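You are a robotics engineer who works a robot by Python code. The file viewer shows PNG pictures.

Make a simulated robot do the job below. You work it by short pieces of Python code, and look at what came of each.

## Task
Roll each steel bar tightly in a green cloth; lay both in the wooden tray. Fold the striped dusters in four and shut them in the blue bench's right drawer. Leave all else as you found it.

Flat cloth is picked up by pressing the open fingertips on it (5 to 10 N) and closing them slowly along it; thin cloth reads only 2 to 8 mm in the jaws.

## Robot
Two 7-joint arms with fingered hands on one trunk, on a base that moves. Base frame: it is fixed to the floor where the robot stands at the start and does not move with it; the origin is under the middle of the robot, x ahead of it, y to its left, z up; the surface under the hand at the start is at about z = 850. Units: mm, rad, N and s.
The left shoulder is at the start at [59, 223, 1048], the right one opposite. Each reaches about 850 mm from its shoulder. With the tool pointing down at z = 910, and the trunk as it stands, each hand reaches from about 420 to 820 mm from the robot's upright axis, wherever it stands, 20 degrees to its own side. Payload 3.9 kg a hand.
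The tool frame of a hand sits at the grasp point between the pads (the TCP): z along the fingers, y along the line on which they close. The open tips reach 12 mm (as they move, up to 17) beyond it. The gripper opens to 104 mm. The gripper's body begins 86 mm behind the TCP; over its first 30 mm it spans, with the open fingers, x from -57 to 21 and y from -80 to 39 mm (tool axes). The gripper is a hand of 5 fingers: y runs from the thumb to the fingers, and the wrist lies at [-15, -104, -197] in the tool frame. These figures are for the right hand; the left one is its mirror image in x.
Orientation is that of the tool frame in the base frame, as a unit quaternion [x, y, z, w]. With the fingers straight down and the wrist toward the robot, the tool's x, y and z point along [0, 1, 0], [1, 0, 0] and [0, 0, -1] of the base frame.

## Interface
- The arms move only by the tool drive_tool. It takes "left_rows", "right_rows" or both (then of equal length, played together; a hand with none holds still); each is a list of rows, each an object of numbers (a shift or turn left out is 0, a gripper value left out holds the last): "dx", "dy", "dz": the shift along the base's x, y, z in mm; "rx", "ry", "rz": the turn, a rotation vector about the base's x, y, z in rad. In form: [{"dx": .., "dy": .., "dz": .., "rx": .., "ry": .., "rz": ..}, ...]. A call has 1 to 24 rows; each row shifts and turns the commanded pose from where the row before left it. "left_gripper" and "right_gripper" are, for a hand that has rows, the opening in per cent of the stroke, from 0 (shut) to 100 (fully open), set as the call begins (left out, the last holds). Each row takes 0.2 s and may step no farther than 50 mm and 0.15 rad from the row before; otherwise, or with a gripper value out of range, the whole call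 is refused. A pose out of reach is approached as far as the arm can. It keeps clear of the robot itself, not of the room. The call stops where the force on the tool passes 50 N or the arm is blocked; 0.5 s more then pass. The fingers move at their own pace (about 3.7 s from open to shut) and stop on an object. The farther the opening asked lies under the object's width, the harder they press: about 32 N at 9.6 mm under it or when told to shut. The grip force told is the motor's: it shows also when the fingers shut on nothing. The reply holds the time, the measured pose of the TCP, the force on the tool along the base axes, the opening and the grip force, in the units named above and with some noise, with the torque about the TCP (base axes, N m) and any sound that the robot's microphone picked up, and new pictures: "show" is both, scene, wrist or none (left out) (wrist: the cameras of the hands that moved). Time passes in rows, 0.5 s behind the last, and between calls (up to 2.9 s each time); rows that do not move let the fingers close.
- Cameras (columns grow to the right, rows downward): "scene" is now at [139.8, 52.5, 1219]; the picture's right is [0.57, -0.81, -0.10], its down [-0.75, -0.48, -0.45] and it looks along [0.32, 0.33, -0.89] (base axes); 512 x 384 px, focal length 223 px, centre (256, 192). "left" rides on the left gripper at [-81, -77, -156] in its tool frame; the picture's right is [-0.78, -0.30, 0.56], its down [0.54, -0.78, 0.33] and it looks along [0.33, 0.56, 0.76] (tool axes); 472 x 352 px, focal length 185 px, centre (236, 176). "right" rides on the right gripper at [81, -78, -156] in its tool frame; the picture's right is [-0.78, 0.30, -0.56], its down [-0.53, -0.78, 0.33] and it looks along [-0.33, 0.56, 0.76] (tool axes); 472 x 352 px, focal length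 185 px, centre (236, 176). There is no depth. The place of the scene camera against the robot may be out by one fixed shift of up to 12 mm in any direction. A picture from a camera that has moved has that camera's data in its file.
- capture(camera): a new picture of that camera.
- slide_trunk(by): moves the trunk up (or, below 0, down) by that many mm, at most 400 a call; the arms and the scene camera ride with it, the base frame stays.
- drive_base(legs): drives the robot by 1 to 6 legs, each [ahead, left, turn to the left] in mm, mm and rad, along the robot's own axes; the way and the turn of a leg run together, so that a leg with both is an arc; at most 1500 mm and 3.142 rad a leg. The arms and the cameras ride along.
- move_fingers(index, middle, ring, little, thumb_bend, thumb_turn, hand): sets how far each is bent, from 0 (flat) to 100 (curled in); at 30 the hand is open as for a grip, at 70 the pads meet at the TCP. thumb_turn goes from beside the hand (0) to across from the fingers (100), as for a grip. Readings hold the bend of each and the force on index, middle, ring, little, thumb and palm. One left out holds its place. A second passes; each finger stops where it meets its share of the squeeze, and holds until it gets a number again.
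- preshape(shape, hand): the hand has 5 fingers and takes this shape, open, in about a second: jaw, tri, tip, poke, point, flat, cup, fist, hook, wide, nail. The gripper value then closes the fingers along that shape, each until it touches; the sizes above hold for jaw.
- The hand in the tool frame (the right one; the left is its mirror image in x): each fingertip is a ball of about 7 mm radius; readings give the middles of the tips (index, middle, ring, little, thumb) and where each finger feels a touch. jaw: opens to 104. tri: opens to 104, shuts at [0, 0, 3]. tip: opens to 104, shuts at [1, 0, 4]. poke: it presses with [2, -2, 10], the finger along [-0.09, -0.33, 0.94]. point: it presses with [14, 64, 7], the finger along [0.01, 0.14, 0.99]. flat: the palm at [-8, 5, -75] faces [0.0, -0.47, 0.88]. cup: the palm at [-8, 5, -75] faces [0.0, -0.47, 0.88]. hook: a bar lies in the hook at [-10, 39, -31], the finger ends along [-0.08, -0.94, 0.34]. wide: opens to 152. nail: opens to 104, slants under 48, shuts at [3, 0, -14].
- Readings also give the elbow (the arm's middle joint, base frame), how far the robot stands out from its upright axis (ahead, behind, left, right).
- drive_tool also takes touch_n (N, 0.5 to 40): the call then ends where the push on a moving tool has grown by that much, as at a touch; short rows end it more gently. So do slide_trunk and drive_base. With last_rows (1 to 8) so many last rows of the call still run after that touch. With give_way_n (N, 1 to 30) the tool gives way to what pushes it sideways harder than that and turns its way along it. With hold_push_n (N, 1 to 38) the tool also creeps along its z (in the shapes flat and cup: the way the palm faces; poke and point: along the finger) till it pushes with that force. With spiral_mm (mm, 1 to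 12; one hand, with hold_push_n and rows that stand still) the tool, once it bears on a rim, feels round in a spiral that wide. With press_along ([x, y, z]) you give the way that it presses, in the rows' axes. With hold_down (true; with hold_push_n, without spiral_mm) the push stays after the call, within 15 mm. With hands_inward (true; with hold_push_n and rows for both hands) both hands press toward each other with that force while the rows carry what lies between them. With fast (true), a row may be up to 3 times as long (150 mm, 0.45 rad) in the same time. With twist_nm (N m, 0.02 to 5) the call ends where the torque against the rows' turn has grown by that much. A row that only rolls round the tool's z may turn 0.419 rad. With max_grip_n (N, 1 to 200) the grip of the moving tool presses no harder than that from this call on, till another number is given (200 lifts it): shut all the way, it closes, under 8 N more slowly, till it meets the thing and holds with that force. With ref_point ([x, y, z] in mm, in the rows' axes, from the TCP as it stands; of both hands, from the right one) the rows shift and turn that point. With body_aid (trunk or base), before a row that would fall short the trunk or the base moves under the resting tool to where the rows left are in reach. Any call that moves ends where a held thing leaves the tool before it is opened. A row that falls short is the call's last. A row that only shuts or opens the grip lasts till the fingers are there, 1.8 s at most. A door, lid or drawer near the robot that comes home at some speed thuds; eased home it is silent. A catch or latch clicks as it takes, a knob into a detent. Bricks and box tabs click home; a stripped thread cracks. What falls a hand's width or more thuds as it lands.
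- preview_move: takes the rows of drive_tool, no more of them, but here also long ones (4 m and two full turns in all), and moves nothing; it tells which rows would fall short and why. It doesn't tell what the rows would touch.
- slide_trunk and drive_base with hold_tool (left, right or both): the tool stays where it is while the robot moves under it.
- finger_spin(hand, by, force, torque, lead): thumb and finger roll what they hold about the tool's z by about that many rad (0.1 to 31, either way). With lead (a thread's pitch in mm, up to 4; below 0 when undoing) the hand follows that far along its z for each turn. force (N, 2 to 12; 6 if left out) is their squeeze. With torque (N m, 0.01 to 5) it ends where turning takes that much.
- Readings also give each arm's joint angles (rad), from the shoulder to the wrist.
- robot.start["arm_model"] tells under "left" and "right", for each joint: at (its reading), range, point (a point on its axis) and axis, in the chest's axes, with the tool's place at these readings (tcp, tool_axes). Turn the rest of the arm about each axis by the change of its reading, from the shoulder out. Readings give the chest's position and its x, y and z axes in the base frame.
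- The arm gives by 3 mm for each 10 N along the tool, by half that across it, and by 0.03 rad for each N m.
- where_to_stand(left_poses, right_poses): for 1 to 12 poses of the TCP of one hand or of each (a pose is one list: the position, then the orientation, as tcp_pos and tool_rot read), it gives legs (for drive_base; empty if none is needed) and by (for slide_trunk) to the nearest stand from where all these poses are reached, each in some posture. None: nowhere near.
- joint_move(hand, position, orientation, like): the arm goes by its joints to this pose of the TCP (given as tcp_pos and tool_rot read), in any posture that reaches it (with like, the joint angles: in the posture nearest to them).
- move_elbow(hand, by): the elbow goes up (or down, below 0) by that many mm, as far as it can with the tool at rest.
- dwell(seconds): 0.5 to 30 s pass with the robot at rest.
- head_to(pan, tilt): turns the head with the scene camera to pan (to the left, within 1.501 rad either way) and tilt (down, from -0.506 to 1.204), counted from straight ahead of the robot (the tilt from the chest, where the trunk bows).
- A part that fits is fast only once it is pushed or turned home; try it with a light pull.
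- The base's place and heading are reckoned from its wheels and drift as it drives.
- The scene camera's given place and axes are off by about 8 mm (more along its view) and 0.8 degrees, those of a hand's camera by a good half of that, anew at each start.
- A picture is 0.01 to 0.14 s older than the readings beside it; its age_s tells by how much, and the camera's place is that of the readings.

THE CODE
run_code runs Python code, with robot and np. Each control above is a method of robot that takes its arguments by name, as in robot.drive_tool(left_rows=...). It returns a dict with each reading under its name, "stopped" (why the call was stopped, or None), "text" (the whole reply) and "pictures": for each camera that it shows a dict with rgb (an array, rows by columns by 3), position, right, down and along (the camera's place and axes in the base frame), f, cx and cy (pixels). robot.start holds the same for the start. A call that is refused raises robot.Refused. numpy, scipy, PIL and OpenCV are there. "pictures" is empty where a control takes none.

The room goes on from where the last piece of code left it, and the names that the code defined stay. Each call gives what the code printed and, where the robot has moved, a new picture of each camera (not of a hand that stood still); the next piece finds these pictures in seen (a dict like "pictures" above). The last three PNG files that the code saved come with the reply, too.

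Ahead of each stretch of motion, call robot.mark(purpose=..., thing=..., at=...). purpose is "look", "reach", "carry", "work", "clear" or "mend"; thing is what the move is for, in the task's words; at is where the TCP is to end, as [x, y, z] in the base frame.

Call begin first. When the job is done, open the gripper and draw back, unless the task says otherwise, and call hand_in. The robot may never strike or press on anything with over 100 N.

Request:
begin()

```text
The code runs in /workdir/runs/start0.
t: 0.0
left_tcp_pos: [406.1, 448.0, 946.8]
left_tool_rot: [0.706, 0.708, -0.001, 0.0]
left_wrist_force: [0.0, 0.0, 0.0]
left_torque: [0.0, 0.0, 0.0]
left_finger_gap: 103.7
left_grip_force: 0.0
left_shape: jaw
left_bend: [30.0, 30.0, 30.0, 30.0, 30.0, 97.0]
left_finger forces: [0.0, 0.1, 0.0, 0.0, 0.0, 0.0]
left_fingertips: [[-5.6, 58.6, 3.0], [11.7, 58.9, 4.2], [28.1, 60.2, 0.1], [43.0, 56.9, -18.8], [0.1, -59.1, 2.2]]
left_joint angles: [0.112, 1.286, 0.637, 2.086, 1.339, -1.602, 0.335]
left_elbow: [70.0, 541.0, 967.0]
right_tcp_pos: [493.0, 86.6, 921.2]
right_tool_rot: [0.708, 0.706, -0.002, -0.001]
right_wrist_force: [0.0, 0.0, 0.0]
right_torque: [0.0, 0.0, 0.0]
right_finger_gap: 103.7
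right_grip_force: 0.0
right_shape: jaw
right_bend: [30.0, 30.0, 30.0, 30.0, 30.0, 97.0]
right_finger forces: [0.0, 0.1, 0.0, 0.0, 0.0, 0.0]
right_fingertips: [[6.7, 58.3, 2.9], [-11.2, 59.1, 4.0], [-28.9, 59.2, 0.4], [-42.7, 56.7, -19.1], [-0.5, -58.7, 1.3]]
right_joint angles: [1.635, 0.038, -1.236, 1.702, -2.318, 1.878, -1.731]
right_elbow: [386.0, -217.0, 1020.0]
trunk travel left (down, up): [-173.0, 218.0]
robot x, y, heading: [0.3, -2.2, -0.002]
stands out: [570.0, 420.0, 610.0, 280.0]
chest position: [20.6, 2.6, 1054.6]
chest axes: [[0.9853, -0.0004, -0.1709], [0.0, 1.0, -0.0024], [0.1709, 0.0024, 0.9853]]
head pan, tilt: [0.62, 0.956]
at 0 s; pictures: scene, right, left
```

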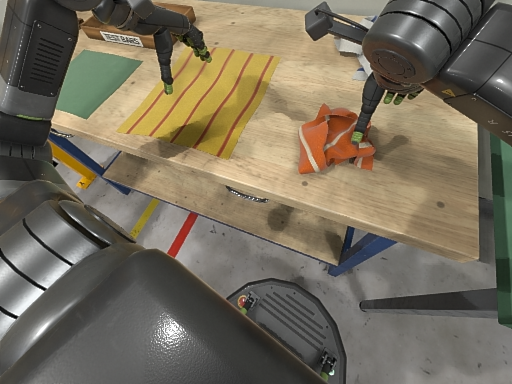

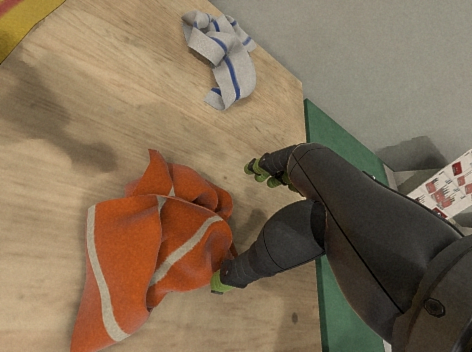

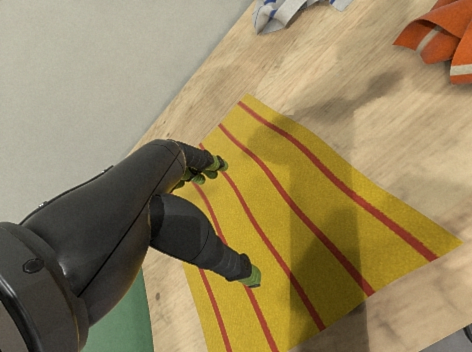

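```python
import numpy as np, cv2, os, json
from PIL import Image
print(robot.start.keys())
print(robot.start['text'])
print(robot.start['arm_model'])
for k,v in robot.start['pictures'].items():
    print(k,{a:(b if a!='rgb' else b.shape) for a,b in v.items()})
def save(p,name,scale=2,crop=None):
    im=p['rgb'] if isinstance(p,dict) else p
    if crop is not None:
        x0,y0,x1,y1=crop; im=im[y0:y1,x0:x1]
    im=cv2.resize(im,None,fx=scale,fy=scale,interpolation=cv2.INTER_CUBIC)
    Image.fromarray(im).save(name)
save(robot.start['pictures']['scene'],'s0.png',3)
print(os.getcwd(), os.listdir('.'))
```

```text
dict_keys(['stopped', 'text', 't', 'left_tcp_pos', 'left_tool_rot', 'left_wrist_force', 'left_torque', 'left_finger_gap', 'left_grip_force', 'left_shape', 'left_bend', 'left_finger forces', 'left_fingertips', 'left_joint angles', 'left_elbow', 'right_tcp_pos', 'right_tool_rot', 'right_wrist_force', 'right_torque', 'right_finger_gap', 'right_grip_force', 'right_shape', 'right_bend', 'right_finger forces', 'right_fingertips', 'right_joint angles', 'right_elbow', 'trunk travel left (down, up)', 'robot x, y, heading', 'stands out', 'chest position', 'chest axes', 'head pan, tilt', 'pictures', 'arm_model'])
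t: 0.0
left_tcp_pos: [406.1, 448.0, 946.8]
left_tool_rot: [0.706, 0.708, -0.001, 0.0]
left_wrist_force: [0.0, 0.0, 0.0]
left_torque: [0.0, 0.0, 0.0]
left_finger_gap: 103.7
left_grip_force: 0.0
left_shape: jaw
left_bend: [30.0, 30.0, 30.0, 30.0, 30.0, 97.0]
left_finger forces: [0.0, 0.1, 0.0, 0.0, 0.0, 0.0]
left_fingertips: [[-5.6, 58.6, 3.0], [11.7, 58.9, 4.2], [28.1, 60.2, 0.1], [43.0, 56.9, -18.8], [0.1, -59.1, 2.2]]
left_joint angles: [0.112, 1.286, 0.637, 2.086, 1.339, -1.602, 0.335]
left_elbow: [70.0, 541.0, 967.0]
right_tcp_pos: [493.0, 86.6, 921.2]
right_tool_rot: [0.708, 0.706, -0.002, -0.001]
right_wrist_force: [0.0, 0.0, 0.0]
right_torque: [0.0, 0.0, 0.0]
right_finger_gap: 103.7
right_grip_force: 0.0
right_shape: jaw
right_bend: [30.0, 30.0, 30.0, 30.0, 30.0, 97.0]
right_finger forces: [0.0, 0.1, 0.0, 0.0, 0.0, 0.0]
right_fingertips: [[6.7, 58.3, 2.9], [-11.2, 59.1, 4.0], [-28.9, 59.2, 0.4], [-42.7, 56.7, -19.1], [-0.5, -58.7, 1.3]]
right_joint angles: [1.635, 0.038, -1.236, 1.702, -2.318, 1.878, -1.731]
right_elbow: [386.0, -217.0, 1020.0]
trunk travel left (down, up): [-173.0, 218.0]
robot x, y, heading: [0.3, -2.2, -0.002]
stands out: [570.0, 420.0, 610.0, 280.0]
chest position: [20.6, 2.6, 1054.6]
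chest axes: [[0.9853, -0.0004, -0.1709], [0.0, 1.0, -0.0024], [0.1709, 0.0024, 0.9853]]
head pan, tilt: [0.62, 0.956]
{'left': {'at': [0.11118, 1.28561, 0.63687, 2.08497, 1.33849, -1.60239, 0.33475], 'range': [[-1.15192, 2.96706], [-0.40143, 2.56563], [-2.56563, 2.56563], [0.03491, 2.51327], [-2.86234, 2.86234], [-2.00713, 2.00713], [-3.00197, 3.00197]], 'point': [[38.4, 151.0, 0.8], [38.4, 220.5, 1.0], [41.5, 314.9, -26.3], [63.3, 538.4, -76.7], [131.5, 525.1, -6.4], [259.9, 457.7, 139.4], [300.0, 457.9, 101.7]], 'axis': [[0.0004, -1.0, -0.0024], [0.9937, 0.0001, 0.1123], [-0.0312, -0.9603, 0.2772], [0.6777, -0.2242, -0.7004], [-0.6244, 0.3277, -0.7091], [-0.222, -0.9448, -0.2411], [-0.7289, -0.0035, 0.6847]], 'slides': [False, False, False, False, False, False, False], 'tcp': [396.4, 443.4, -37.3], 'tool_axes': [[-0.0031, 1.0, 0.0018], [0.9854, 0.0028, 0.1701], [0.17, 0.0023, -0.9854]]}, 'right': {'at': [1.63468, 0.03892, -1.23534, 1.7017, -2.31797, 1.87797, -1.73119], 'range': [[-1.15192, 2.96706], [-0.40143, 2.56563], [-2.56563, 2.56563], [0.03491, 2.51327], [-2.86234, 2.86234], [-2.00713, 2.00713], [-3.00197, 3.00197]], 'point': [[38.6, -156.1, 0.1], [38.6, -225.6, -0.1], [136.6, -229.4, 6.3], [365.6, -219.4, 27.9], [374.2, -126.8, 61.2], [350.4, 66.5, 127.3], [390.5, 66.6, 89.6]], 'axis': [[0.0004, -1.0, -0.0024], [0.0651, 0.0024, -0.9979], [0.9971, -0.0386, 0.065], [-0.0741, -0.3312, 0.9406], [-0.1155, 0.9397, 0.3218], [-0.6762, 0.1629, -0.7184], [0.7284, 0.0023, -0.6851]], 'slides': [False, False, False, False, False, False, False], 'tcp': [486.8, 82.1, -49.3], 'tool_axes': [[0.0005, 1.0, 0.004], [0.9855, -0.0012, 0.1694], [0.1694, 0.0038, -0.9855]]}}
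scene {'position': array([ 139.8,   52.5, 1219. ]), 'right': array([ 0.572 , -0.8145, -0.0972]), 'down': array([-0.7542, -0.4756, -0.4528]), 'along': array([ 0.3226,  0.3323, -0.8863]), 'f': 223.1, 'cx': 256.0, 'cy': 192.0, 'age_s': 0.042, 'rgb': (384, 512, 3)}
right {'position': array([ 414.5,  168.1, 1077.1]), 'right': array([ 0.2974, -0.7755,  0.5569]), 'down': array([-0.7779, -0.535 , -0.3297]), 'along': array([ 0.5537, -0.3352, -0.7623]), 'f': 185.3, 'cx': 236.0, 'cy': 176.0, 'age_s': 0.036, 'rgb': (352, 472, 3)}
left {'position': array([ 329.4,  367.2, 1103.1]), 'right': array([-0.2945, -0.7788, -0.5539]), 'down': array([-0.7796,  0.531 , -0.332 ]), 'along': array([ 0.5527,  0.3341, -0.7635]), 'f': 185.3, 'cx': 236.0, 'cy': 176.0, 'age_s': 0.041, 'rgb': (352, 472, 3)}
/workdir/runs/start0 ['now.json', '.link', 's0.png', '.new', '.mark', '.shown', 'printed.txt', 'pics']
at 0 s; pictures: s0.png
```

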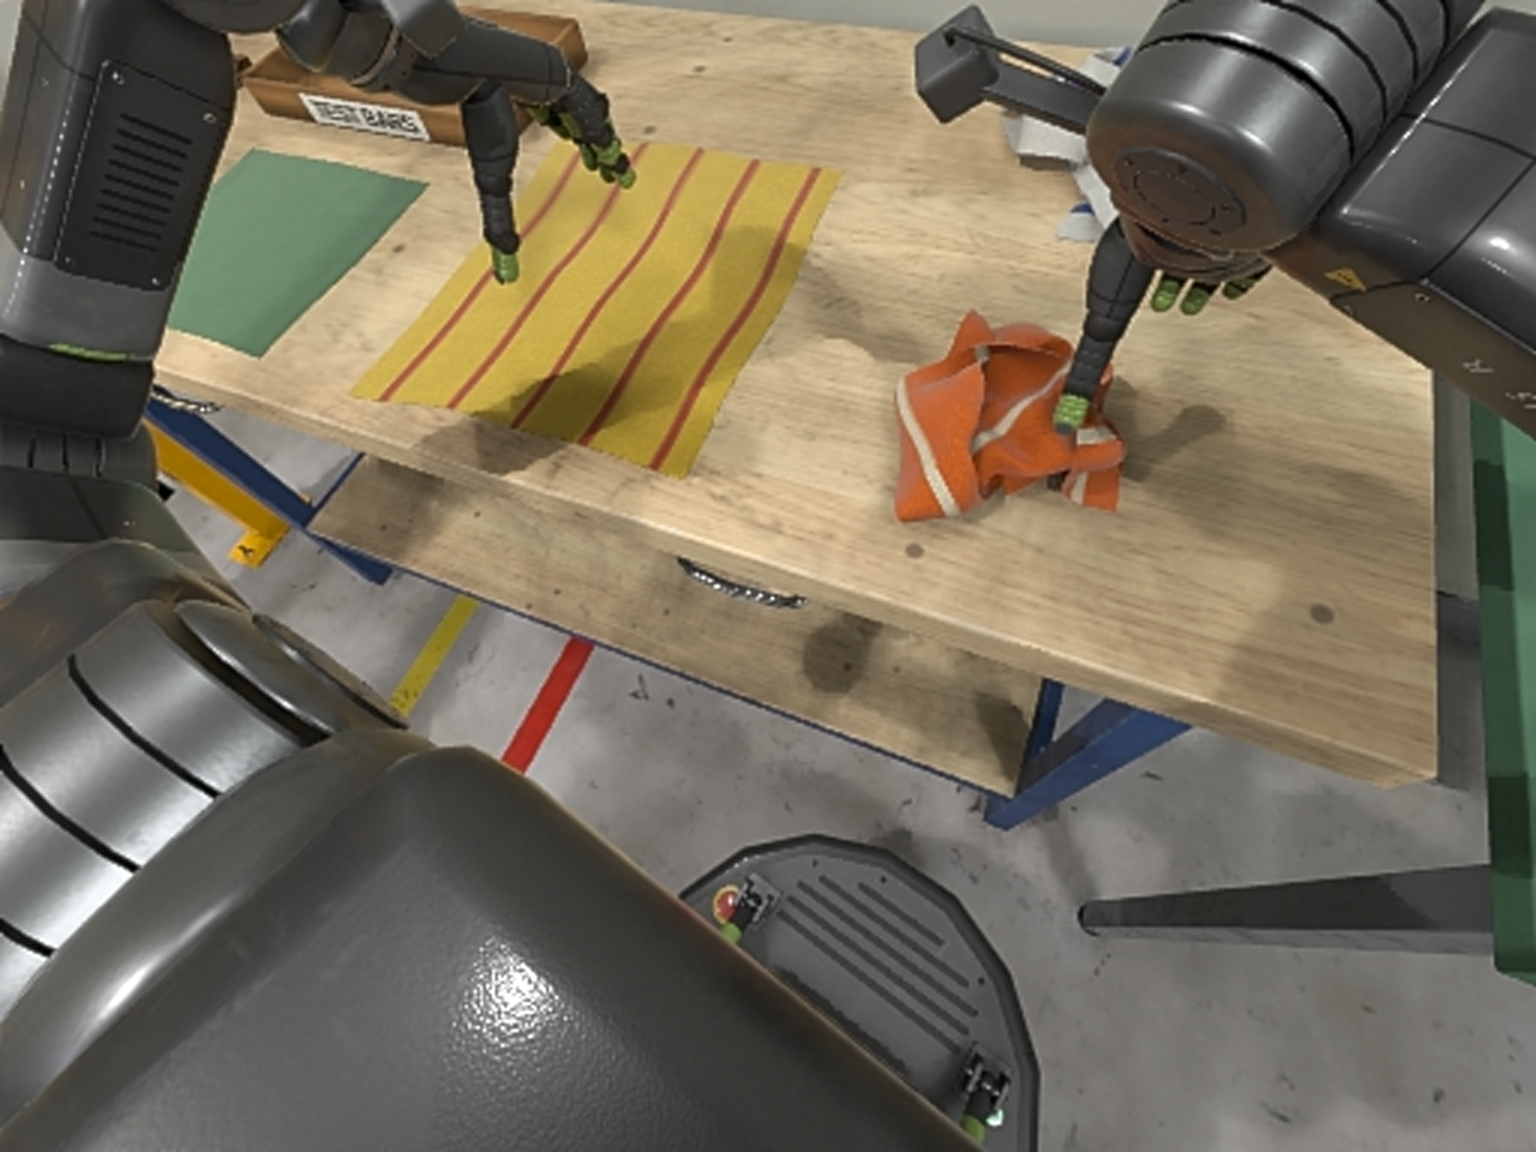

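```python
from scipy.spatial.transform import Rotation as Rot
def ray(p,u,v):
    d=np.array(p['along'])+np.array(p['right'])*(u-p['cx'])/p['f']+np.array(p['down'])*(v-p['cy'])/p['f']
    return d/np.linalg.norm(d)
def px2w(p,u,v,z=850):
    d=ray(p,u,v); o=np.array(p['position'])
    return o+d*(z-o[2])/d[2]
def w2px(p,X):
    X=np.array(X,float)-np.array(p['position'])
    z=X@np.array(p['along'])
    return np.stack([p['cx']+p['f']*(X@np.array(p['right']))/z, p['cy']+p['f']*(X@np.array(p['down']))/z],-1)
def ortho(p,name,xr,yr,z=850,s=1.5,grid=50,ret=False):
    # top view: picture up = +x, picture left = +y
    W=int((yr[1]-yr[0])*s);H=int((xr[1]-xr[0])*s)
    yy=yr[1]-(np.arange(W)+.5)/s; xx=xr[1]-(np.arange(H)+.5)/s
    Y,X=np.meshgrid(yy,xx)
    P=np.stack([X,Y,np.full_like(X,z)],-1)
    uv=w2px(p,P).astype(np.float32)
    behind=((P-np.array(p['position']))@np.array(p['along']))<=1
    uv[behind]=-100
    im=cv2.remap(p['rgb'],uv[...,0]-0.5,uv[...,1]-0.5,cv2.INTER_CUBIC)
    if ret: return im
    im=im.copy()
    if grid:
        ov=im.copy()
        for x in range(int(np.ceil(xr[0]/grid))*grid,int(xr[1])+1,grid):
            r=int((xr[1]-x)*s); cv2.line(ov,(0,r),(W,r),(0,255,255),1)
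        for y in range(int(np.ceil(yr[0]/grid))*grid,int(yr[1])+1,grid):
            c=int((yr[1]-y)*s); cv2.line(ov,(c,0),(c,H),(0,255,255),1)
        im=cv2.addWeighted(im,0.75,ov,0.25,0)
        for x in range(int(np.ceil(xr[0]/grid))*grid,int(xr[1])+1,grid):
            r=int((xr[1]-x)*s); cv2.putText(im,str(x),(2,r-2),0,0.4,(255,255,255),1)
        for y in range(int(np.ceil(yr[0]/grid))*grid,int(yr[1])+1,grid):
            c=int((yr[1]-y)*s); cv2.putText(im,str(y),(c+2,12),0,0.4,(255,255,255),1)
    Image.fromarray(im).save(name)
P={}
P['s0']=robot.start['pictures']['scene'];P['l0']=robot.start['pictures']['left'];P['r0']=robot.start['pictures']['right']
robot.mark(purpose='look',thing='the bench with the cloths, bars and tray',at=[406,448,947])
r=robot.head_to(pan=1.0,tilt=0.45)
P['s1']=r['pictures']['scene']; save(P['s1'],'a.png',3)
r=robot.head_to(pan=-0.6,tilt=0.5)
P['s2']=r['pictures']['scene']; save(P['s2'],'b.png',3)
print(r['text'])
ortho(P['s0'],'c.png',(250,1050),(-300,1200),s=1)
```

```text
t: 3.6
left_tcp_pos: [406.0, 447.6, 946.9]
left_tool_rot: [0.706, 0.708, -0.003, 0.0]
left_wrist_force: [0.1, -0.4, 0.2]
left_torque: [0.04, 0.03, 0.03]
left_finger_gap: 103.7
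left_grip_force: 0.1
left_shape: jaw
left_bend: [30.0, 30.0, 30.0, 30.0, 30.0, 97.0]
left_finger forces: [0.1, 0.0, 0.0, 0.1, 0.1, 0.0]
left_fingertips: [[-5.6, 58.6, 3.0], [11.7, 58.9, 4.2], [28.1, 60.2, 0.1], [43.0, 56.9, -18.8], [0.1, -59.1, 2.2]]
left_joint angles: [0.112, 1.286, 0.635, 2.084, 1.34, -1.602, 0.337]
left_elbow: [70.0, 541.0, 967.0]
right_tcp_pos: [493.2, 87.0, 921.0]
right_tool_rot: [0.708, 0.706, -0.002, -0.001]
right_wrist_force: [0.2, 0.0, 0.1]
right_torque: [0.0, 0.03, 0.0]
right_finger_gap: 103.7
right_grip_force: 0.0
right_shape: jaw
right_bend: [30.0, 30.0, 30.0, 30.0, 30.0, 97.0]
right_finger forces: [0.0, 0.0, 0.1, 0.0, 0.0, 0.1]
right_fingertips: [[6.7, 58.3, 2.9], [-11.2, 59.1, 4.0], [-28.9, 59.2, 0.4], [-42.7, 56.7, -19.1], [-0.5, -58.7, 1.3]]
right_joint angles: [1.635, 0.037, -1.236, 1.698, -2.318, 1.878, -1.731]
right_elbow: [386.0, -216.0, 1020.0]
trunk travel left (down, up): [-173.0, 218.0]
robot x, y, heading: [0.3, -2.2, -0.002]
stands out: [570.0, 420.0, 610.0, 280.0]
chest position: [20.6, 2.5, 1054.6]
chest axes: [[0.9853, -0.0004, -0.1709], [0.0, 1.0, -0.0024], [0.1709, 0.0024, 0.9853]]
head pan, tilt: [-0.602, 0.501]
at 4 s; pictures: scene, a.png, b.png, c.png
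```

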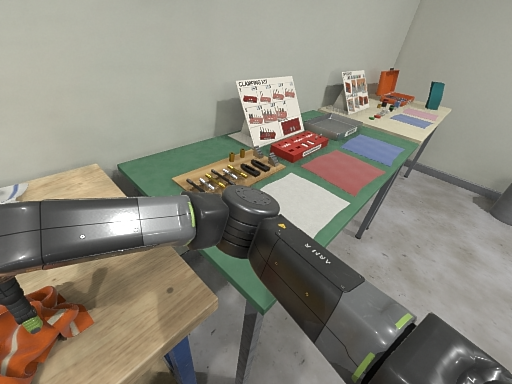

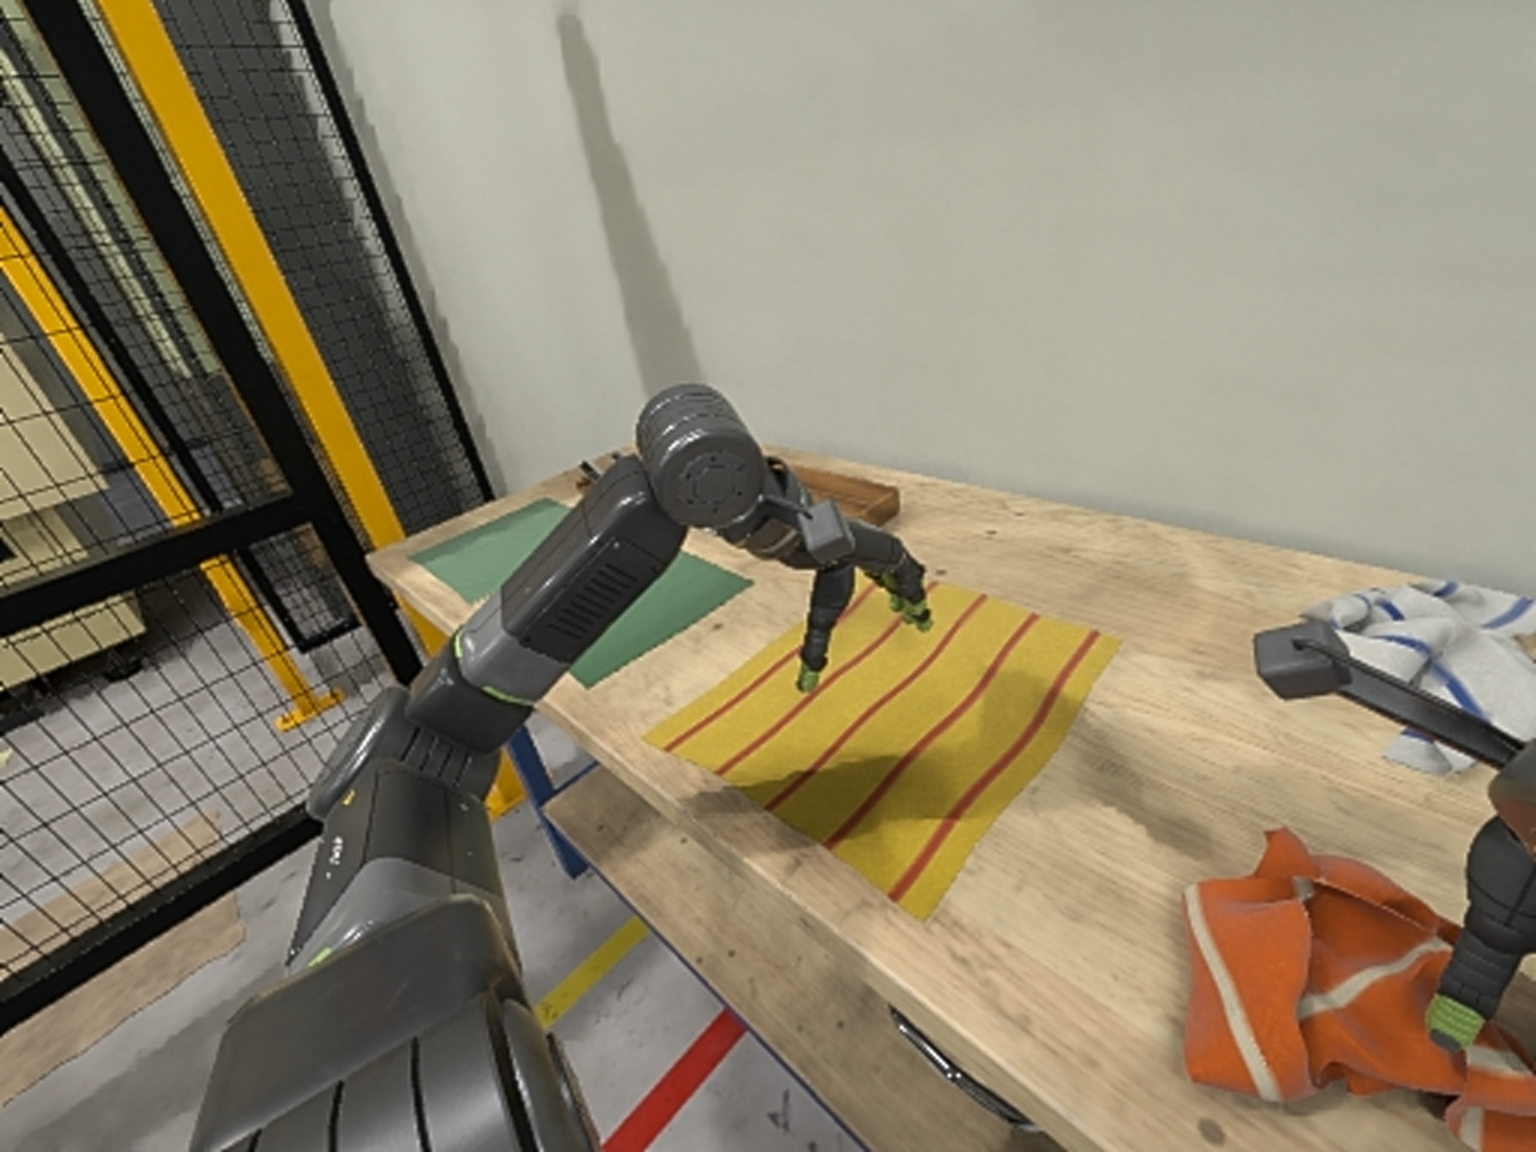

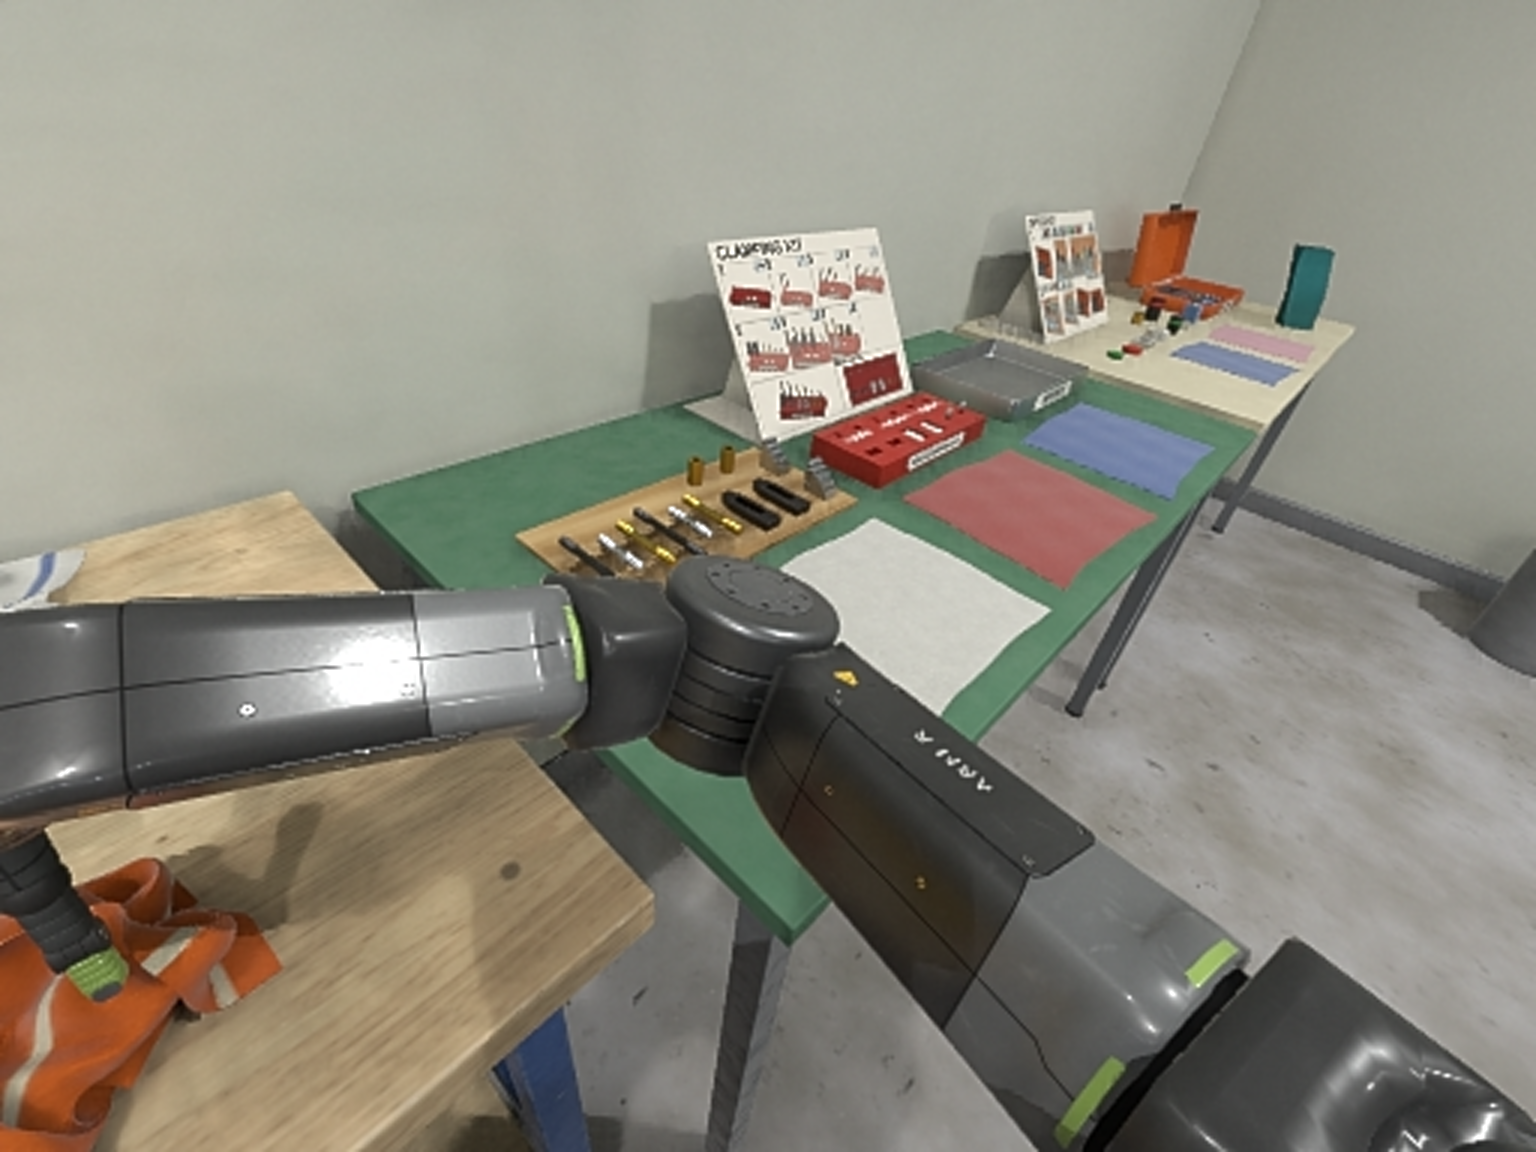

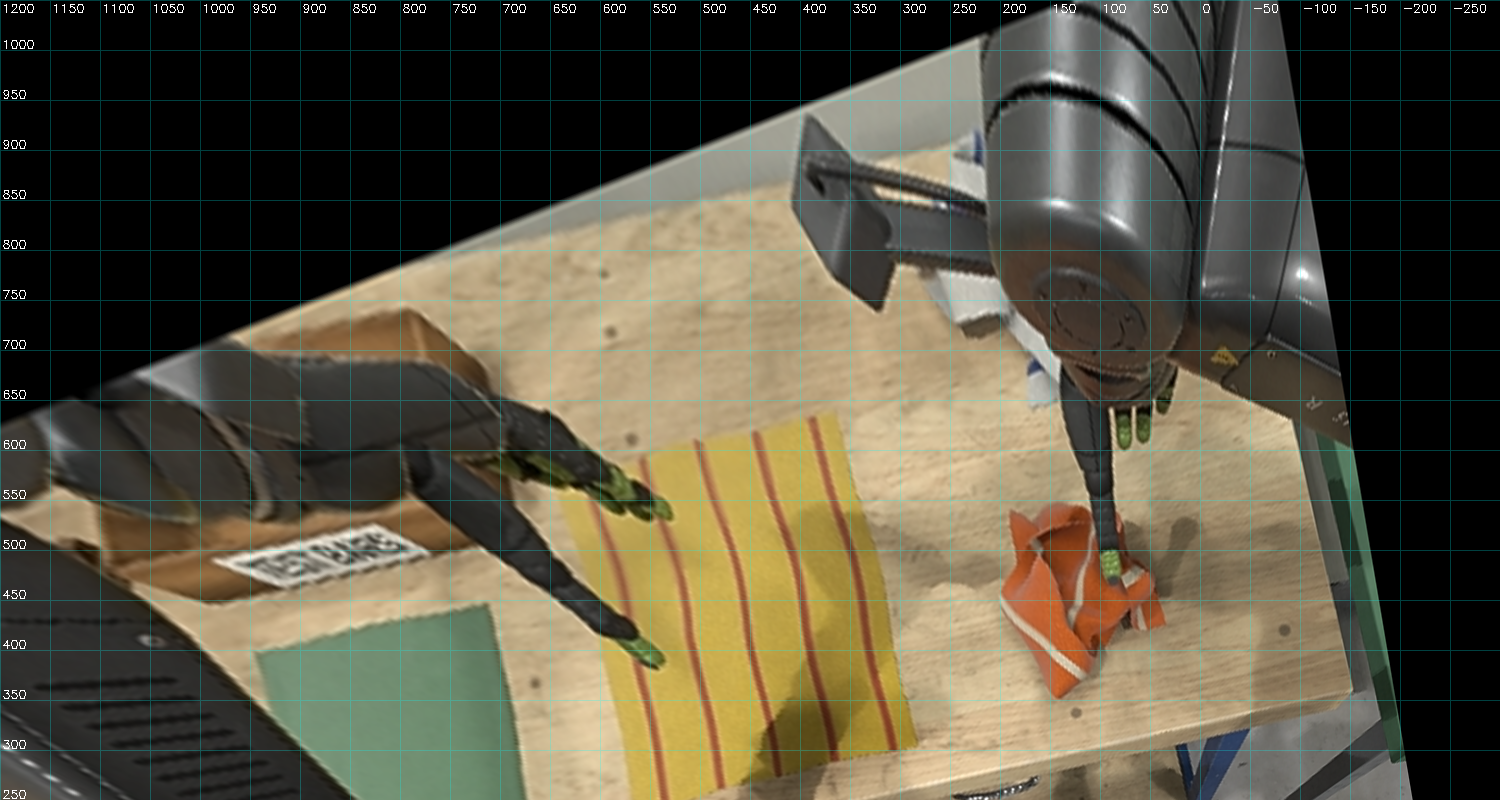

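```python
ortho(P['s1'],'a.png',(0,1050),(-200,1500),s=0.9)
save(P['s1'],'b.png',8,crop=(110,120,320,250))
save(P['r0'],'c.png',3)
for n,(u,v) in dict(frontL=(370/3,556/3),backL=(630/3,447/3)).items(): print(n,px2w(P['s1'],u,v))
for n,(u,v) in dict(frontR=(1433/3,775/3),fe=(700/3,537/3),fe2=(160/3,365/3)).items(): print(n,px2w(P['s0'],u,v))
for n,(u,v) in dict(frontR=(653/3,892/3),backR=(290/3,492/3)).items(): print(n,px2w(P['s2'],u,v))
```

```text
frontL [  58.92160921 1229.97133349  850.        ]
backL [ 541.20644084 1324.0927515   850.        ]
frontR [ 359.93845445 -151.68748555  850.        ]
fe [273.68975613 244.7031629  850.        ]
fe2 [162.74995886 740.73338444 850.        ]
frontR [ 365.03222271 -154.72457039  850.        ]
backR [965.27382227 -18.31638263 850.        ]
at 4 s; pictures: a.png, b.png, c.png
```

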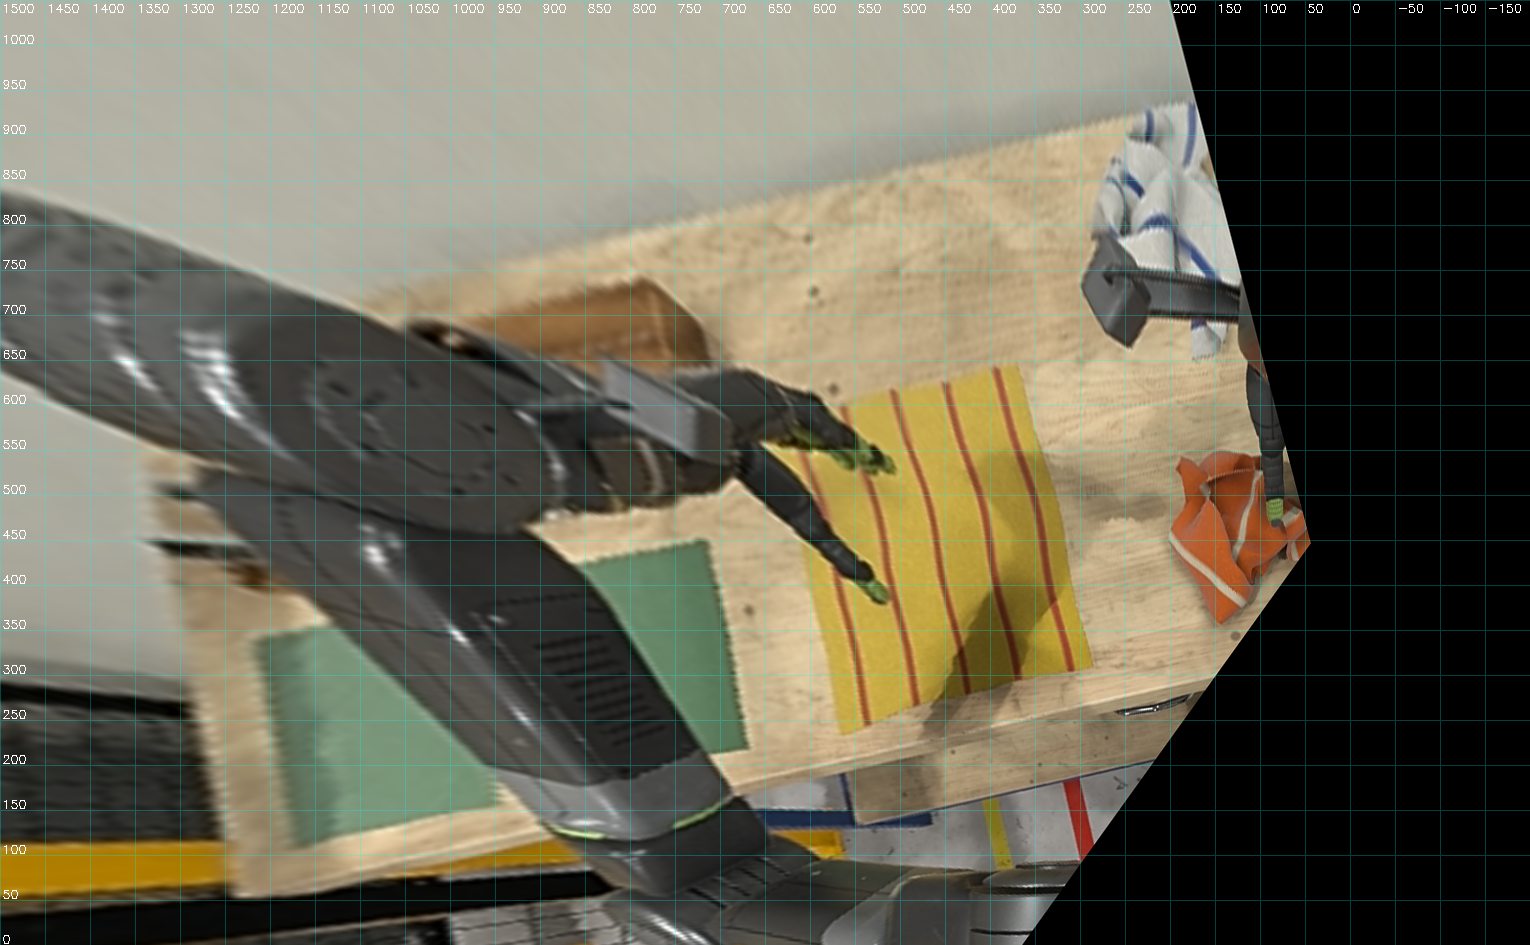

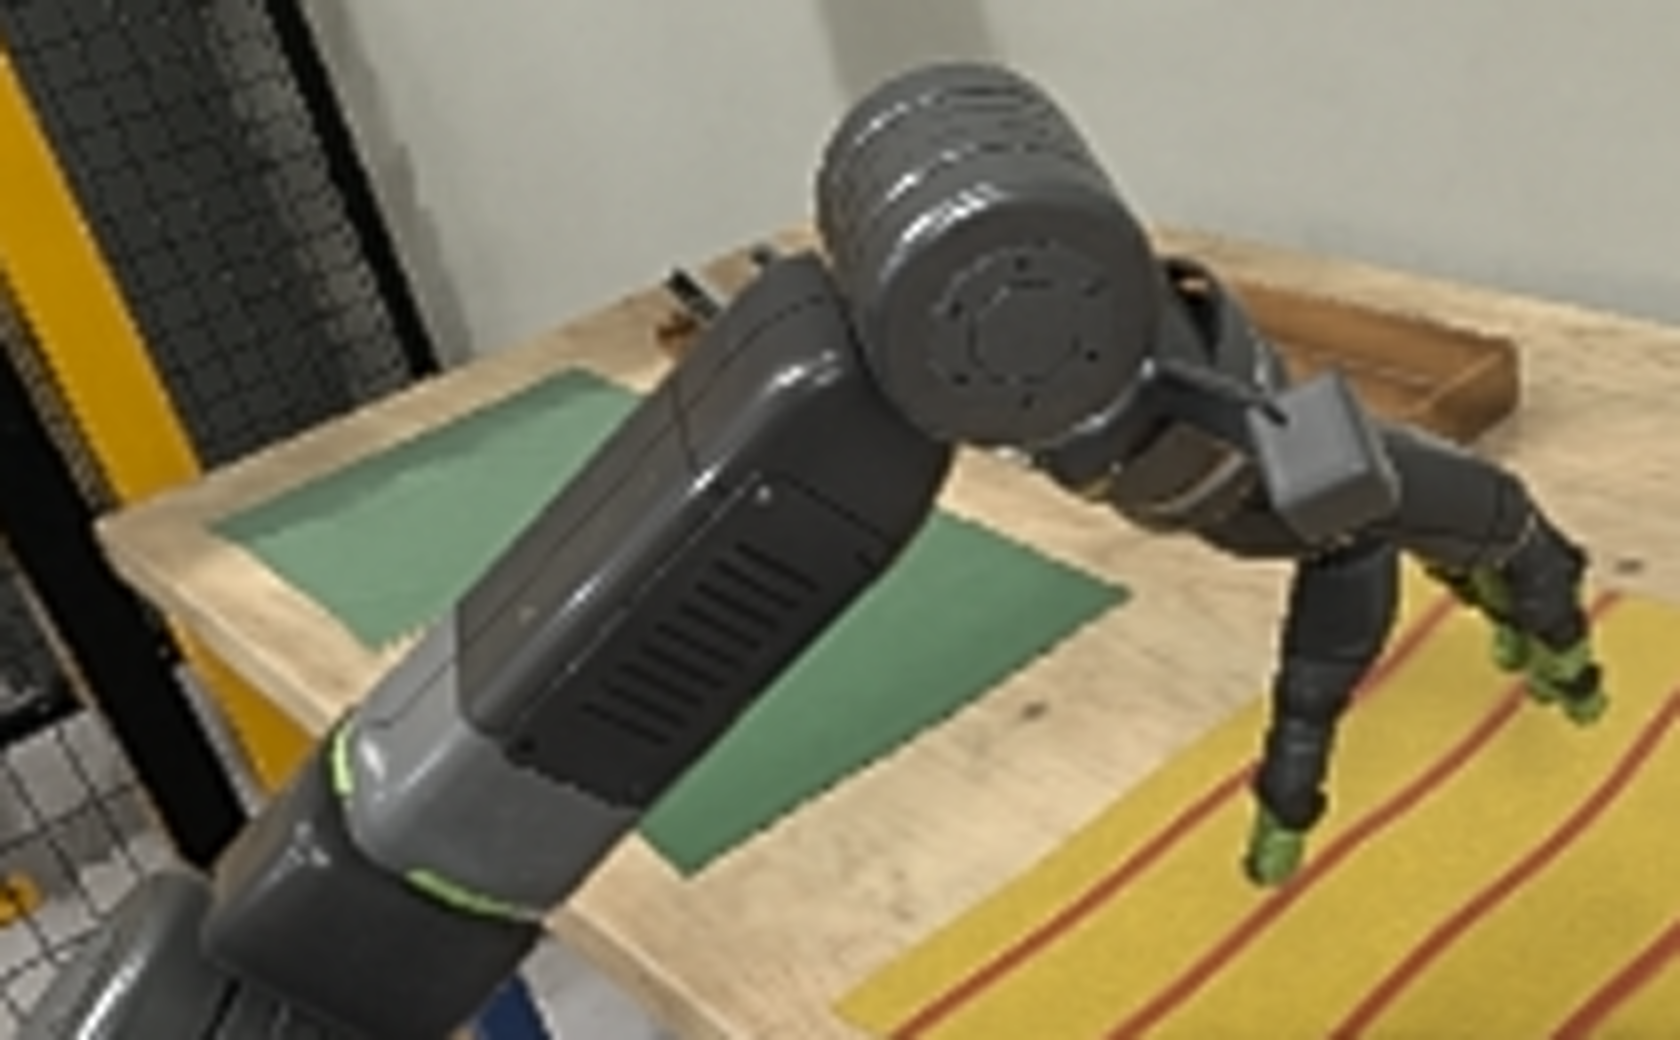

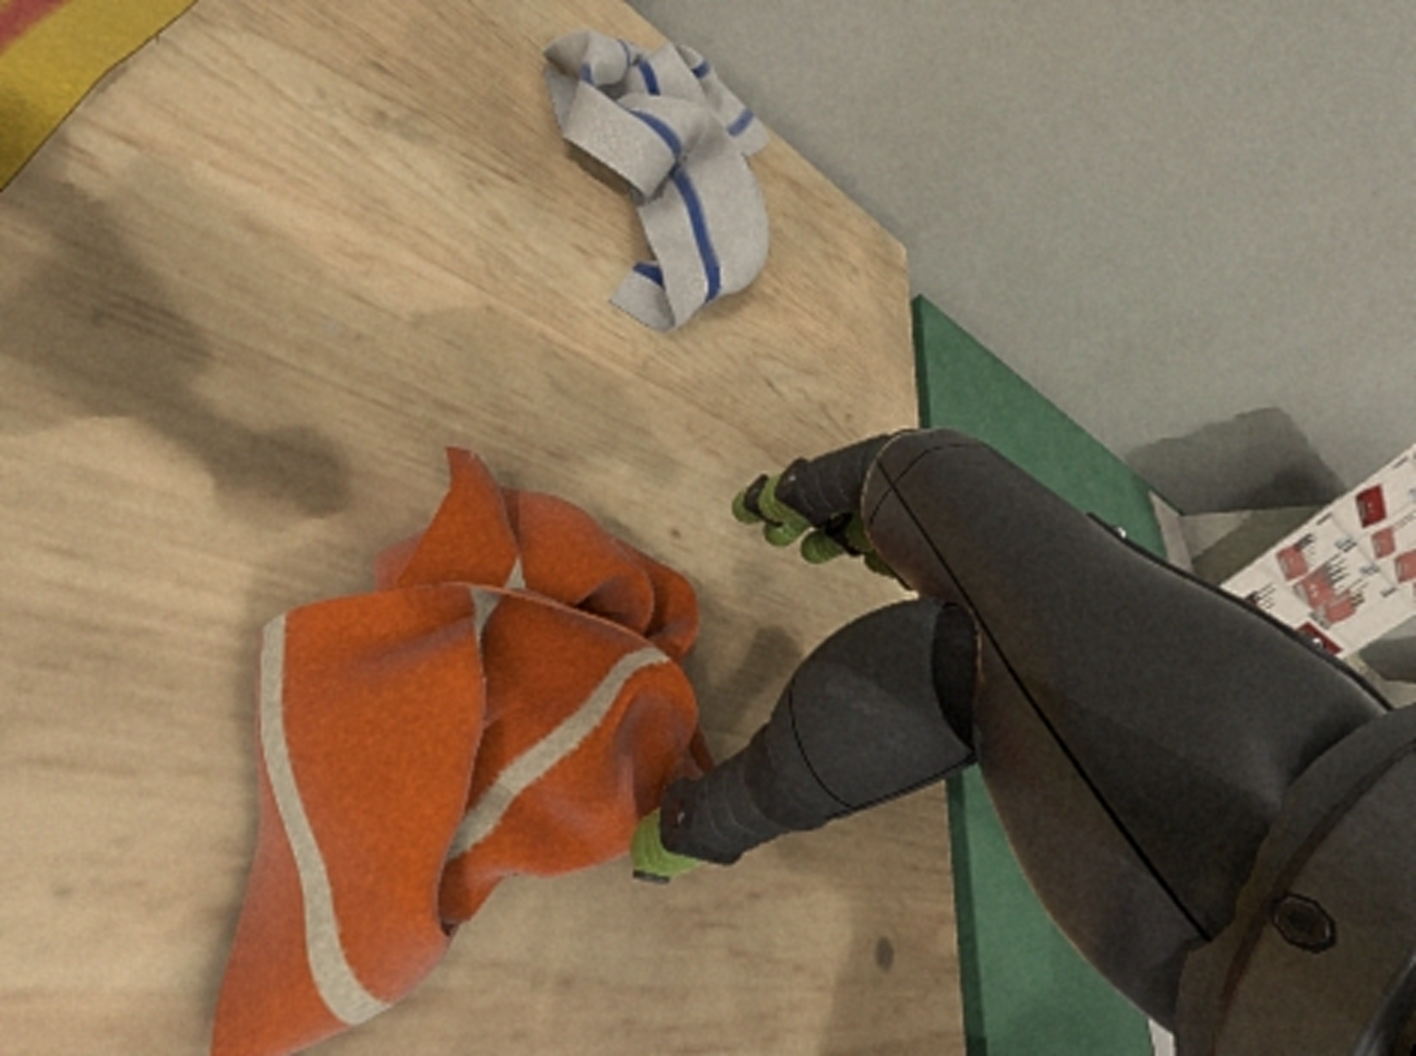

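```python
th=np.arctan2(0.214,0.977)
U=np.array([np.cos(th),np.sin(th),0]);V=np.array([-np.sin(th),np.cos(th),0])
def b(X): return np.round([X@U,X@V,X[2]],0)
for n,(u,v,z) in dict(f1=(0,1030,0),f2=(310,825,0),f1h=(0,1030,100),f2h=(310,825,100),ypost=(510,810,0),ypost2=(305,715,0),leg=(578,872,0),frontL=(370,556,850)).items(): X=px2w(P['s1'],u/3,v/3,z);print(n,X.round(),b(X))
for n,(u,v,z) in dict(base=(820,835,200),base2=(820,835,300),legR=(1000,828,0),gleg=(1085,920,0),legL=(380,582,0)).items(): X=px2w(P['s0'],u/3,v/3,z);print(n,X.round(),b(X))
robot.mark(purpose='look',thing='the floor and fence at the left of the bench',at=[406,448,947])
r=robot.head_to(pan=1.5,tilt=0.5)
P['s3']=r['pictures']['scene']; save(P['s3'],'a.png',3)
```

```text
f1 [-973. 1645.    0.] [-598. 1815.    0.]
f2 [-394. 1815.    0.] [   4. 1857.    0.]
f1h [-885. 1523.  100.] [-539. 1677.  100.]
f2h [-352. 1680.  100.] [  16. 1716.  100.]
ypost [  55. 1504.    0.] [ 375. 1457.    0.]
ypost2 [-397. 2360.    0.] [ 117. 2391.    0.]
leg [ 137. 1216.    0.] [ 394. 1159.    0.]
frontL [  59. 1230.  850.] [ 321. 1189.  850.]
base [211. 133. 200.] [235.  85. 200.]
base2 [204. 126. 300.] [227.  79. 300.]
legR [405. -92.   0.] [ 376. -176.    0.]
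gleg [ 355. -259.    0.] [ 292. -329.    0.]
legL [ 117. 1222.    0.] [ 376. 1169.    0.]
at 6 s; pictures: scene, a.png
```

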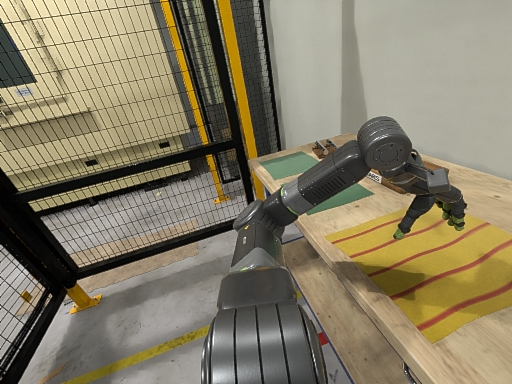

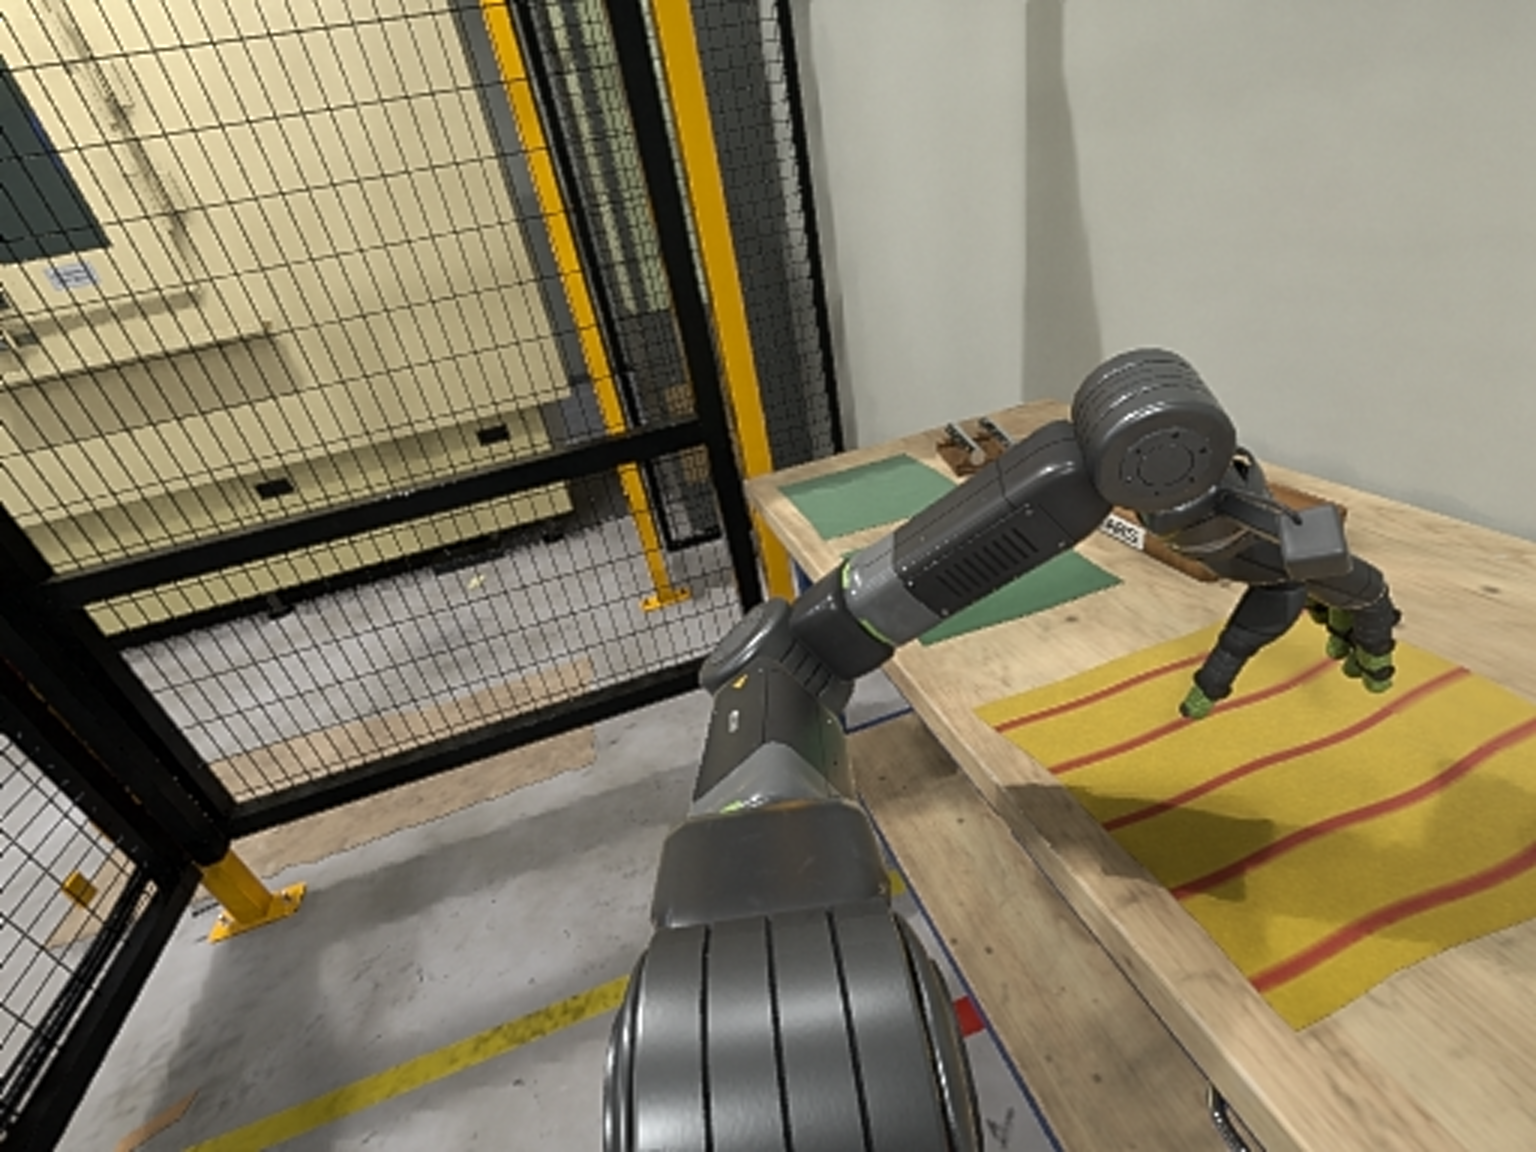

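```python
p=P['s3']
for n,(u,v,z) in dict(post=(257,912,0),p2=(20,1150,150),p2b=(190,890,150),p3=(60,1152,250),fb=(232,838,250),fb2=(700,685,250),fb0=(232,838,150),fb20=(700,685,150)).items(): X=px2w(p,u/3,v/3,z);print(n,X.round(),b(X))
save(p,'a.png',12,crop=(290,120,400,190))
for n,(u,v,z) in dict(c1=(778,488,850),c2=(905,454,850),c3=(826,540,850),c4=(1122,581,850),bar1a=(950,428,890),bar1b=(978,458,890),bar2a=(985,422,890)).items(): X=px2w(p,u/3,v/3,z);print(n,X.round(),b(X))
```

```text
post [-1312.  1228.     0.] [-1019.  1480.     0.]
p2 [-1305.   705.   150.] [-1124.   968.   150.]
p2b [-1363.  1192.   150.] [-1076.  1456.   150.]
p3 [-1109.   640.   250.] [-946.  862.  250.]
fb [-1228.  1225.   250.] [-938. 1460.  250.]
fb2 [-166. 1467.  250.] [ 152. 1469.  250.]
fb0 [-1357.  1334.   150.] [-1040.  1593.   150.]
fb20 [-191. 1599.  150.] [ 156. 1603.  150.]
c1 [ 108. 1172.  850.] [ 356. 1122.  850.]
c2 [ 337. 1218.  850.] [ 589. 1117.  850.]
c3 [157. 949. 850.] [356. 893. 850.]
c4 [450. 721. 850.] [594. 608. 850.]
bar1a [ 410. 1193.  890.] [ 656. 1078.  890.]
bar1b [ 404. 1042.  890.] [618. 931. 890.]
bar2a [ 468. 1190.  890.] [ 712. 1062.  890.]
at 6 s; pictures: a.png
```

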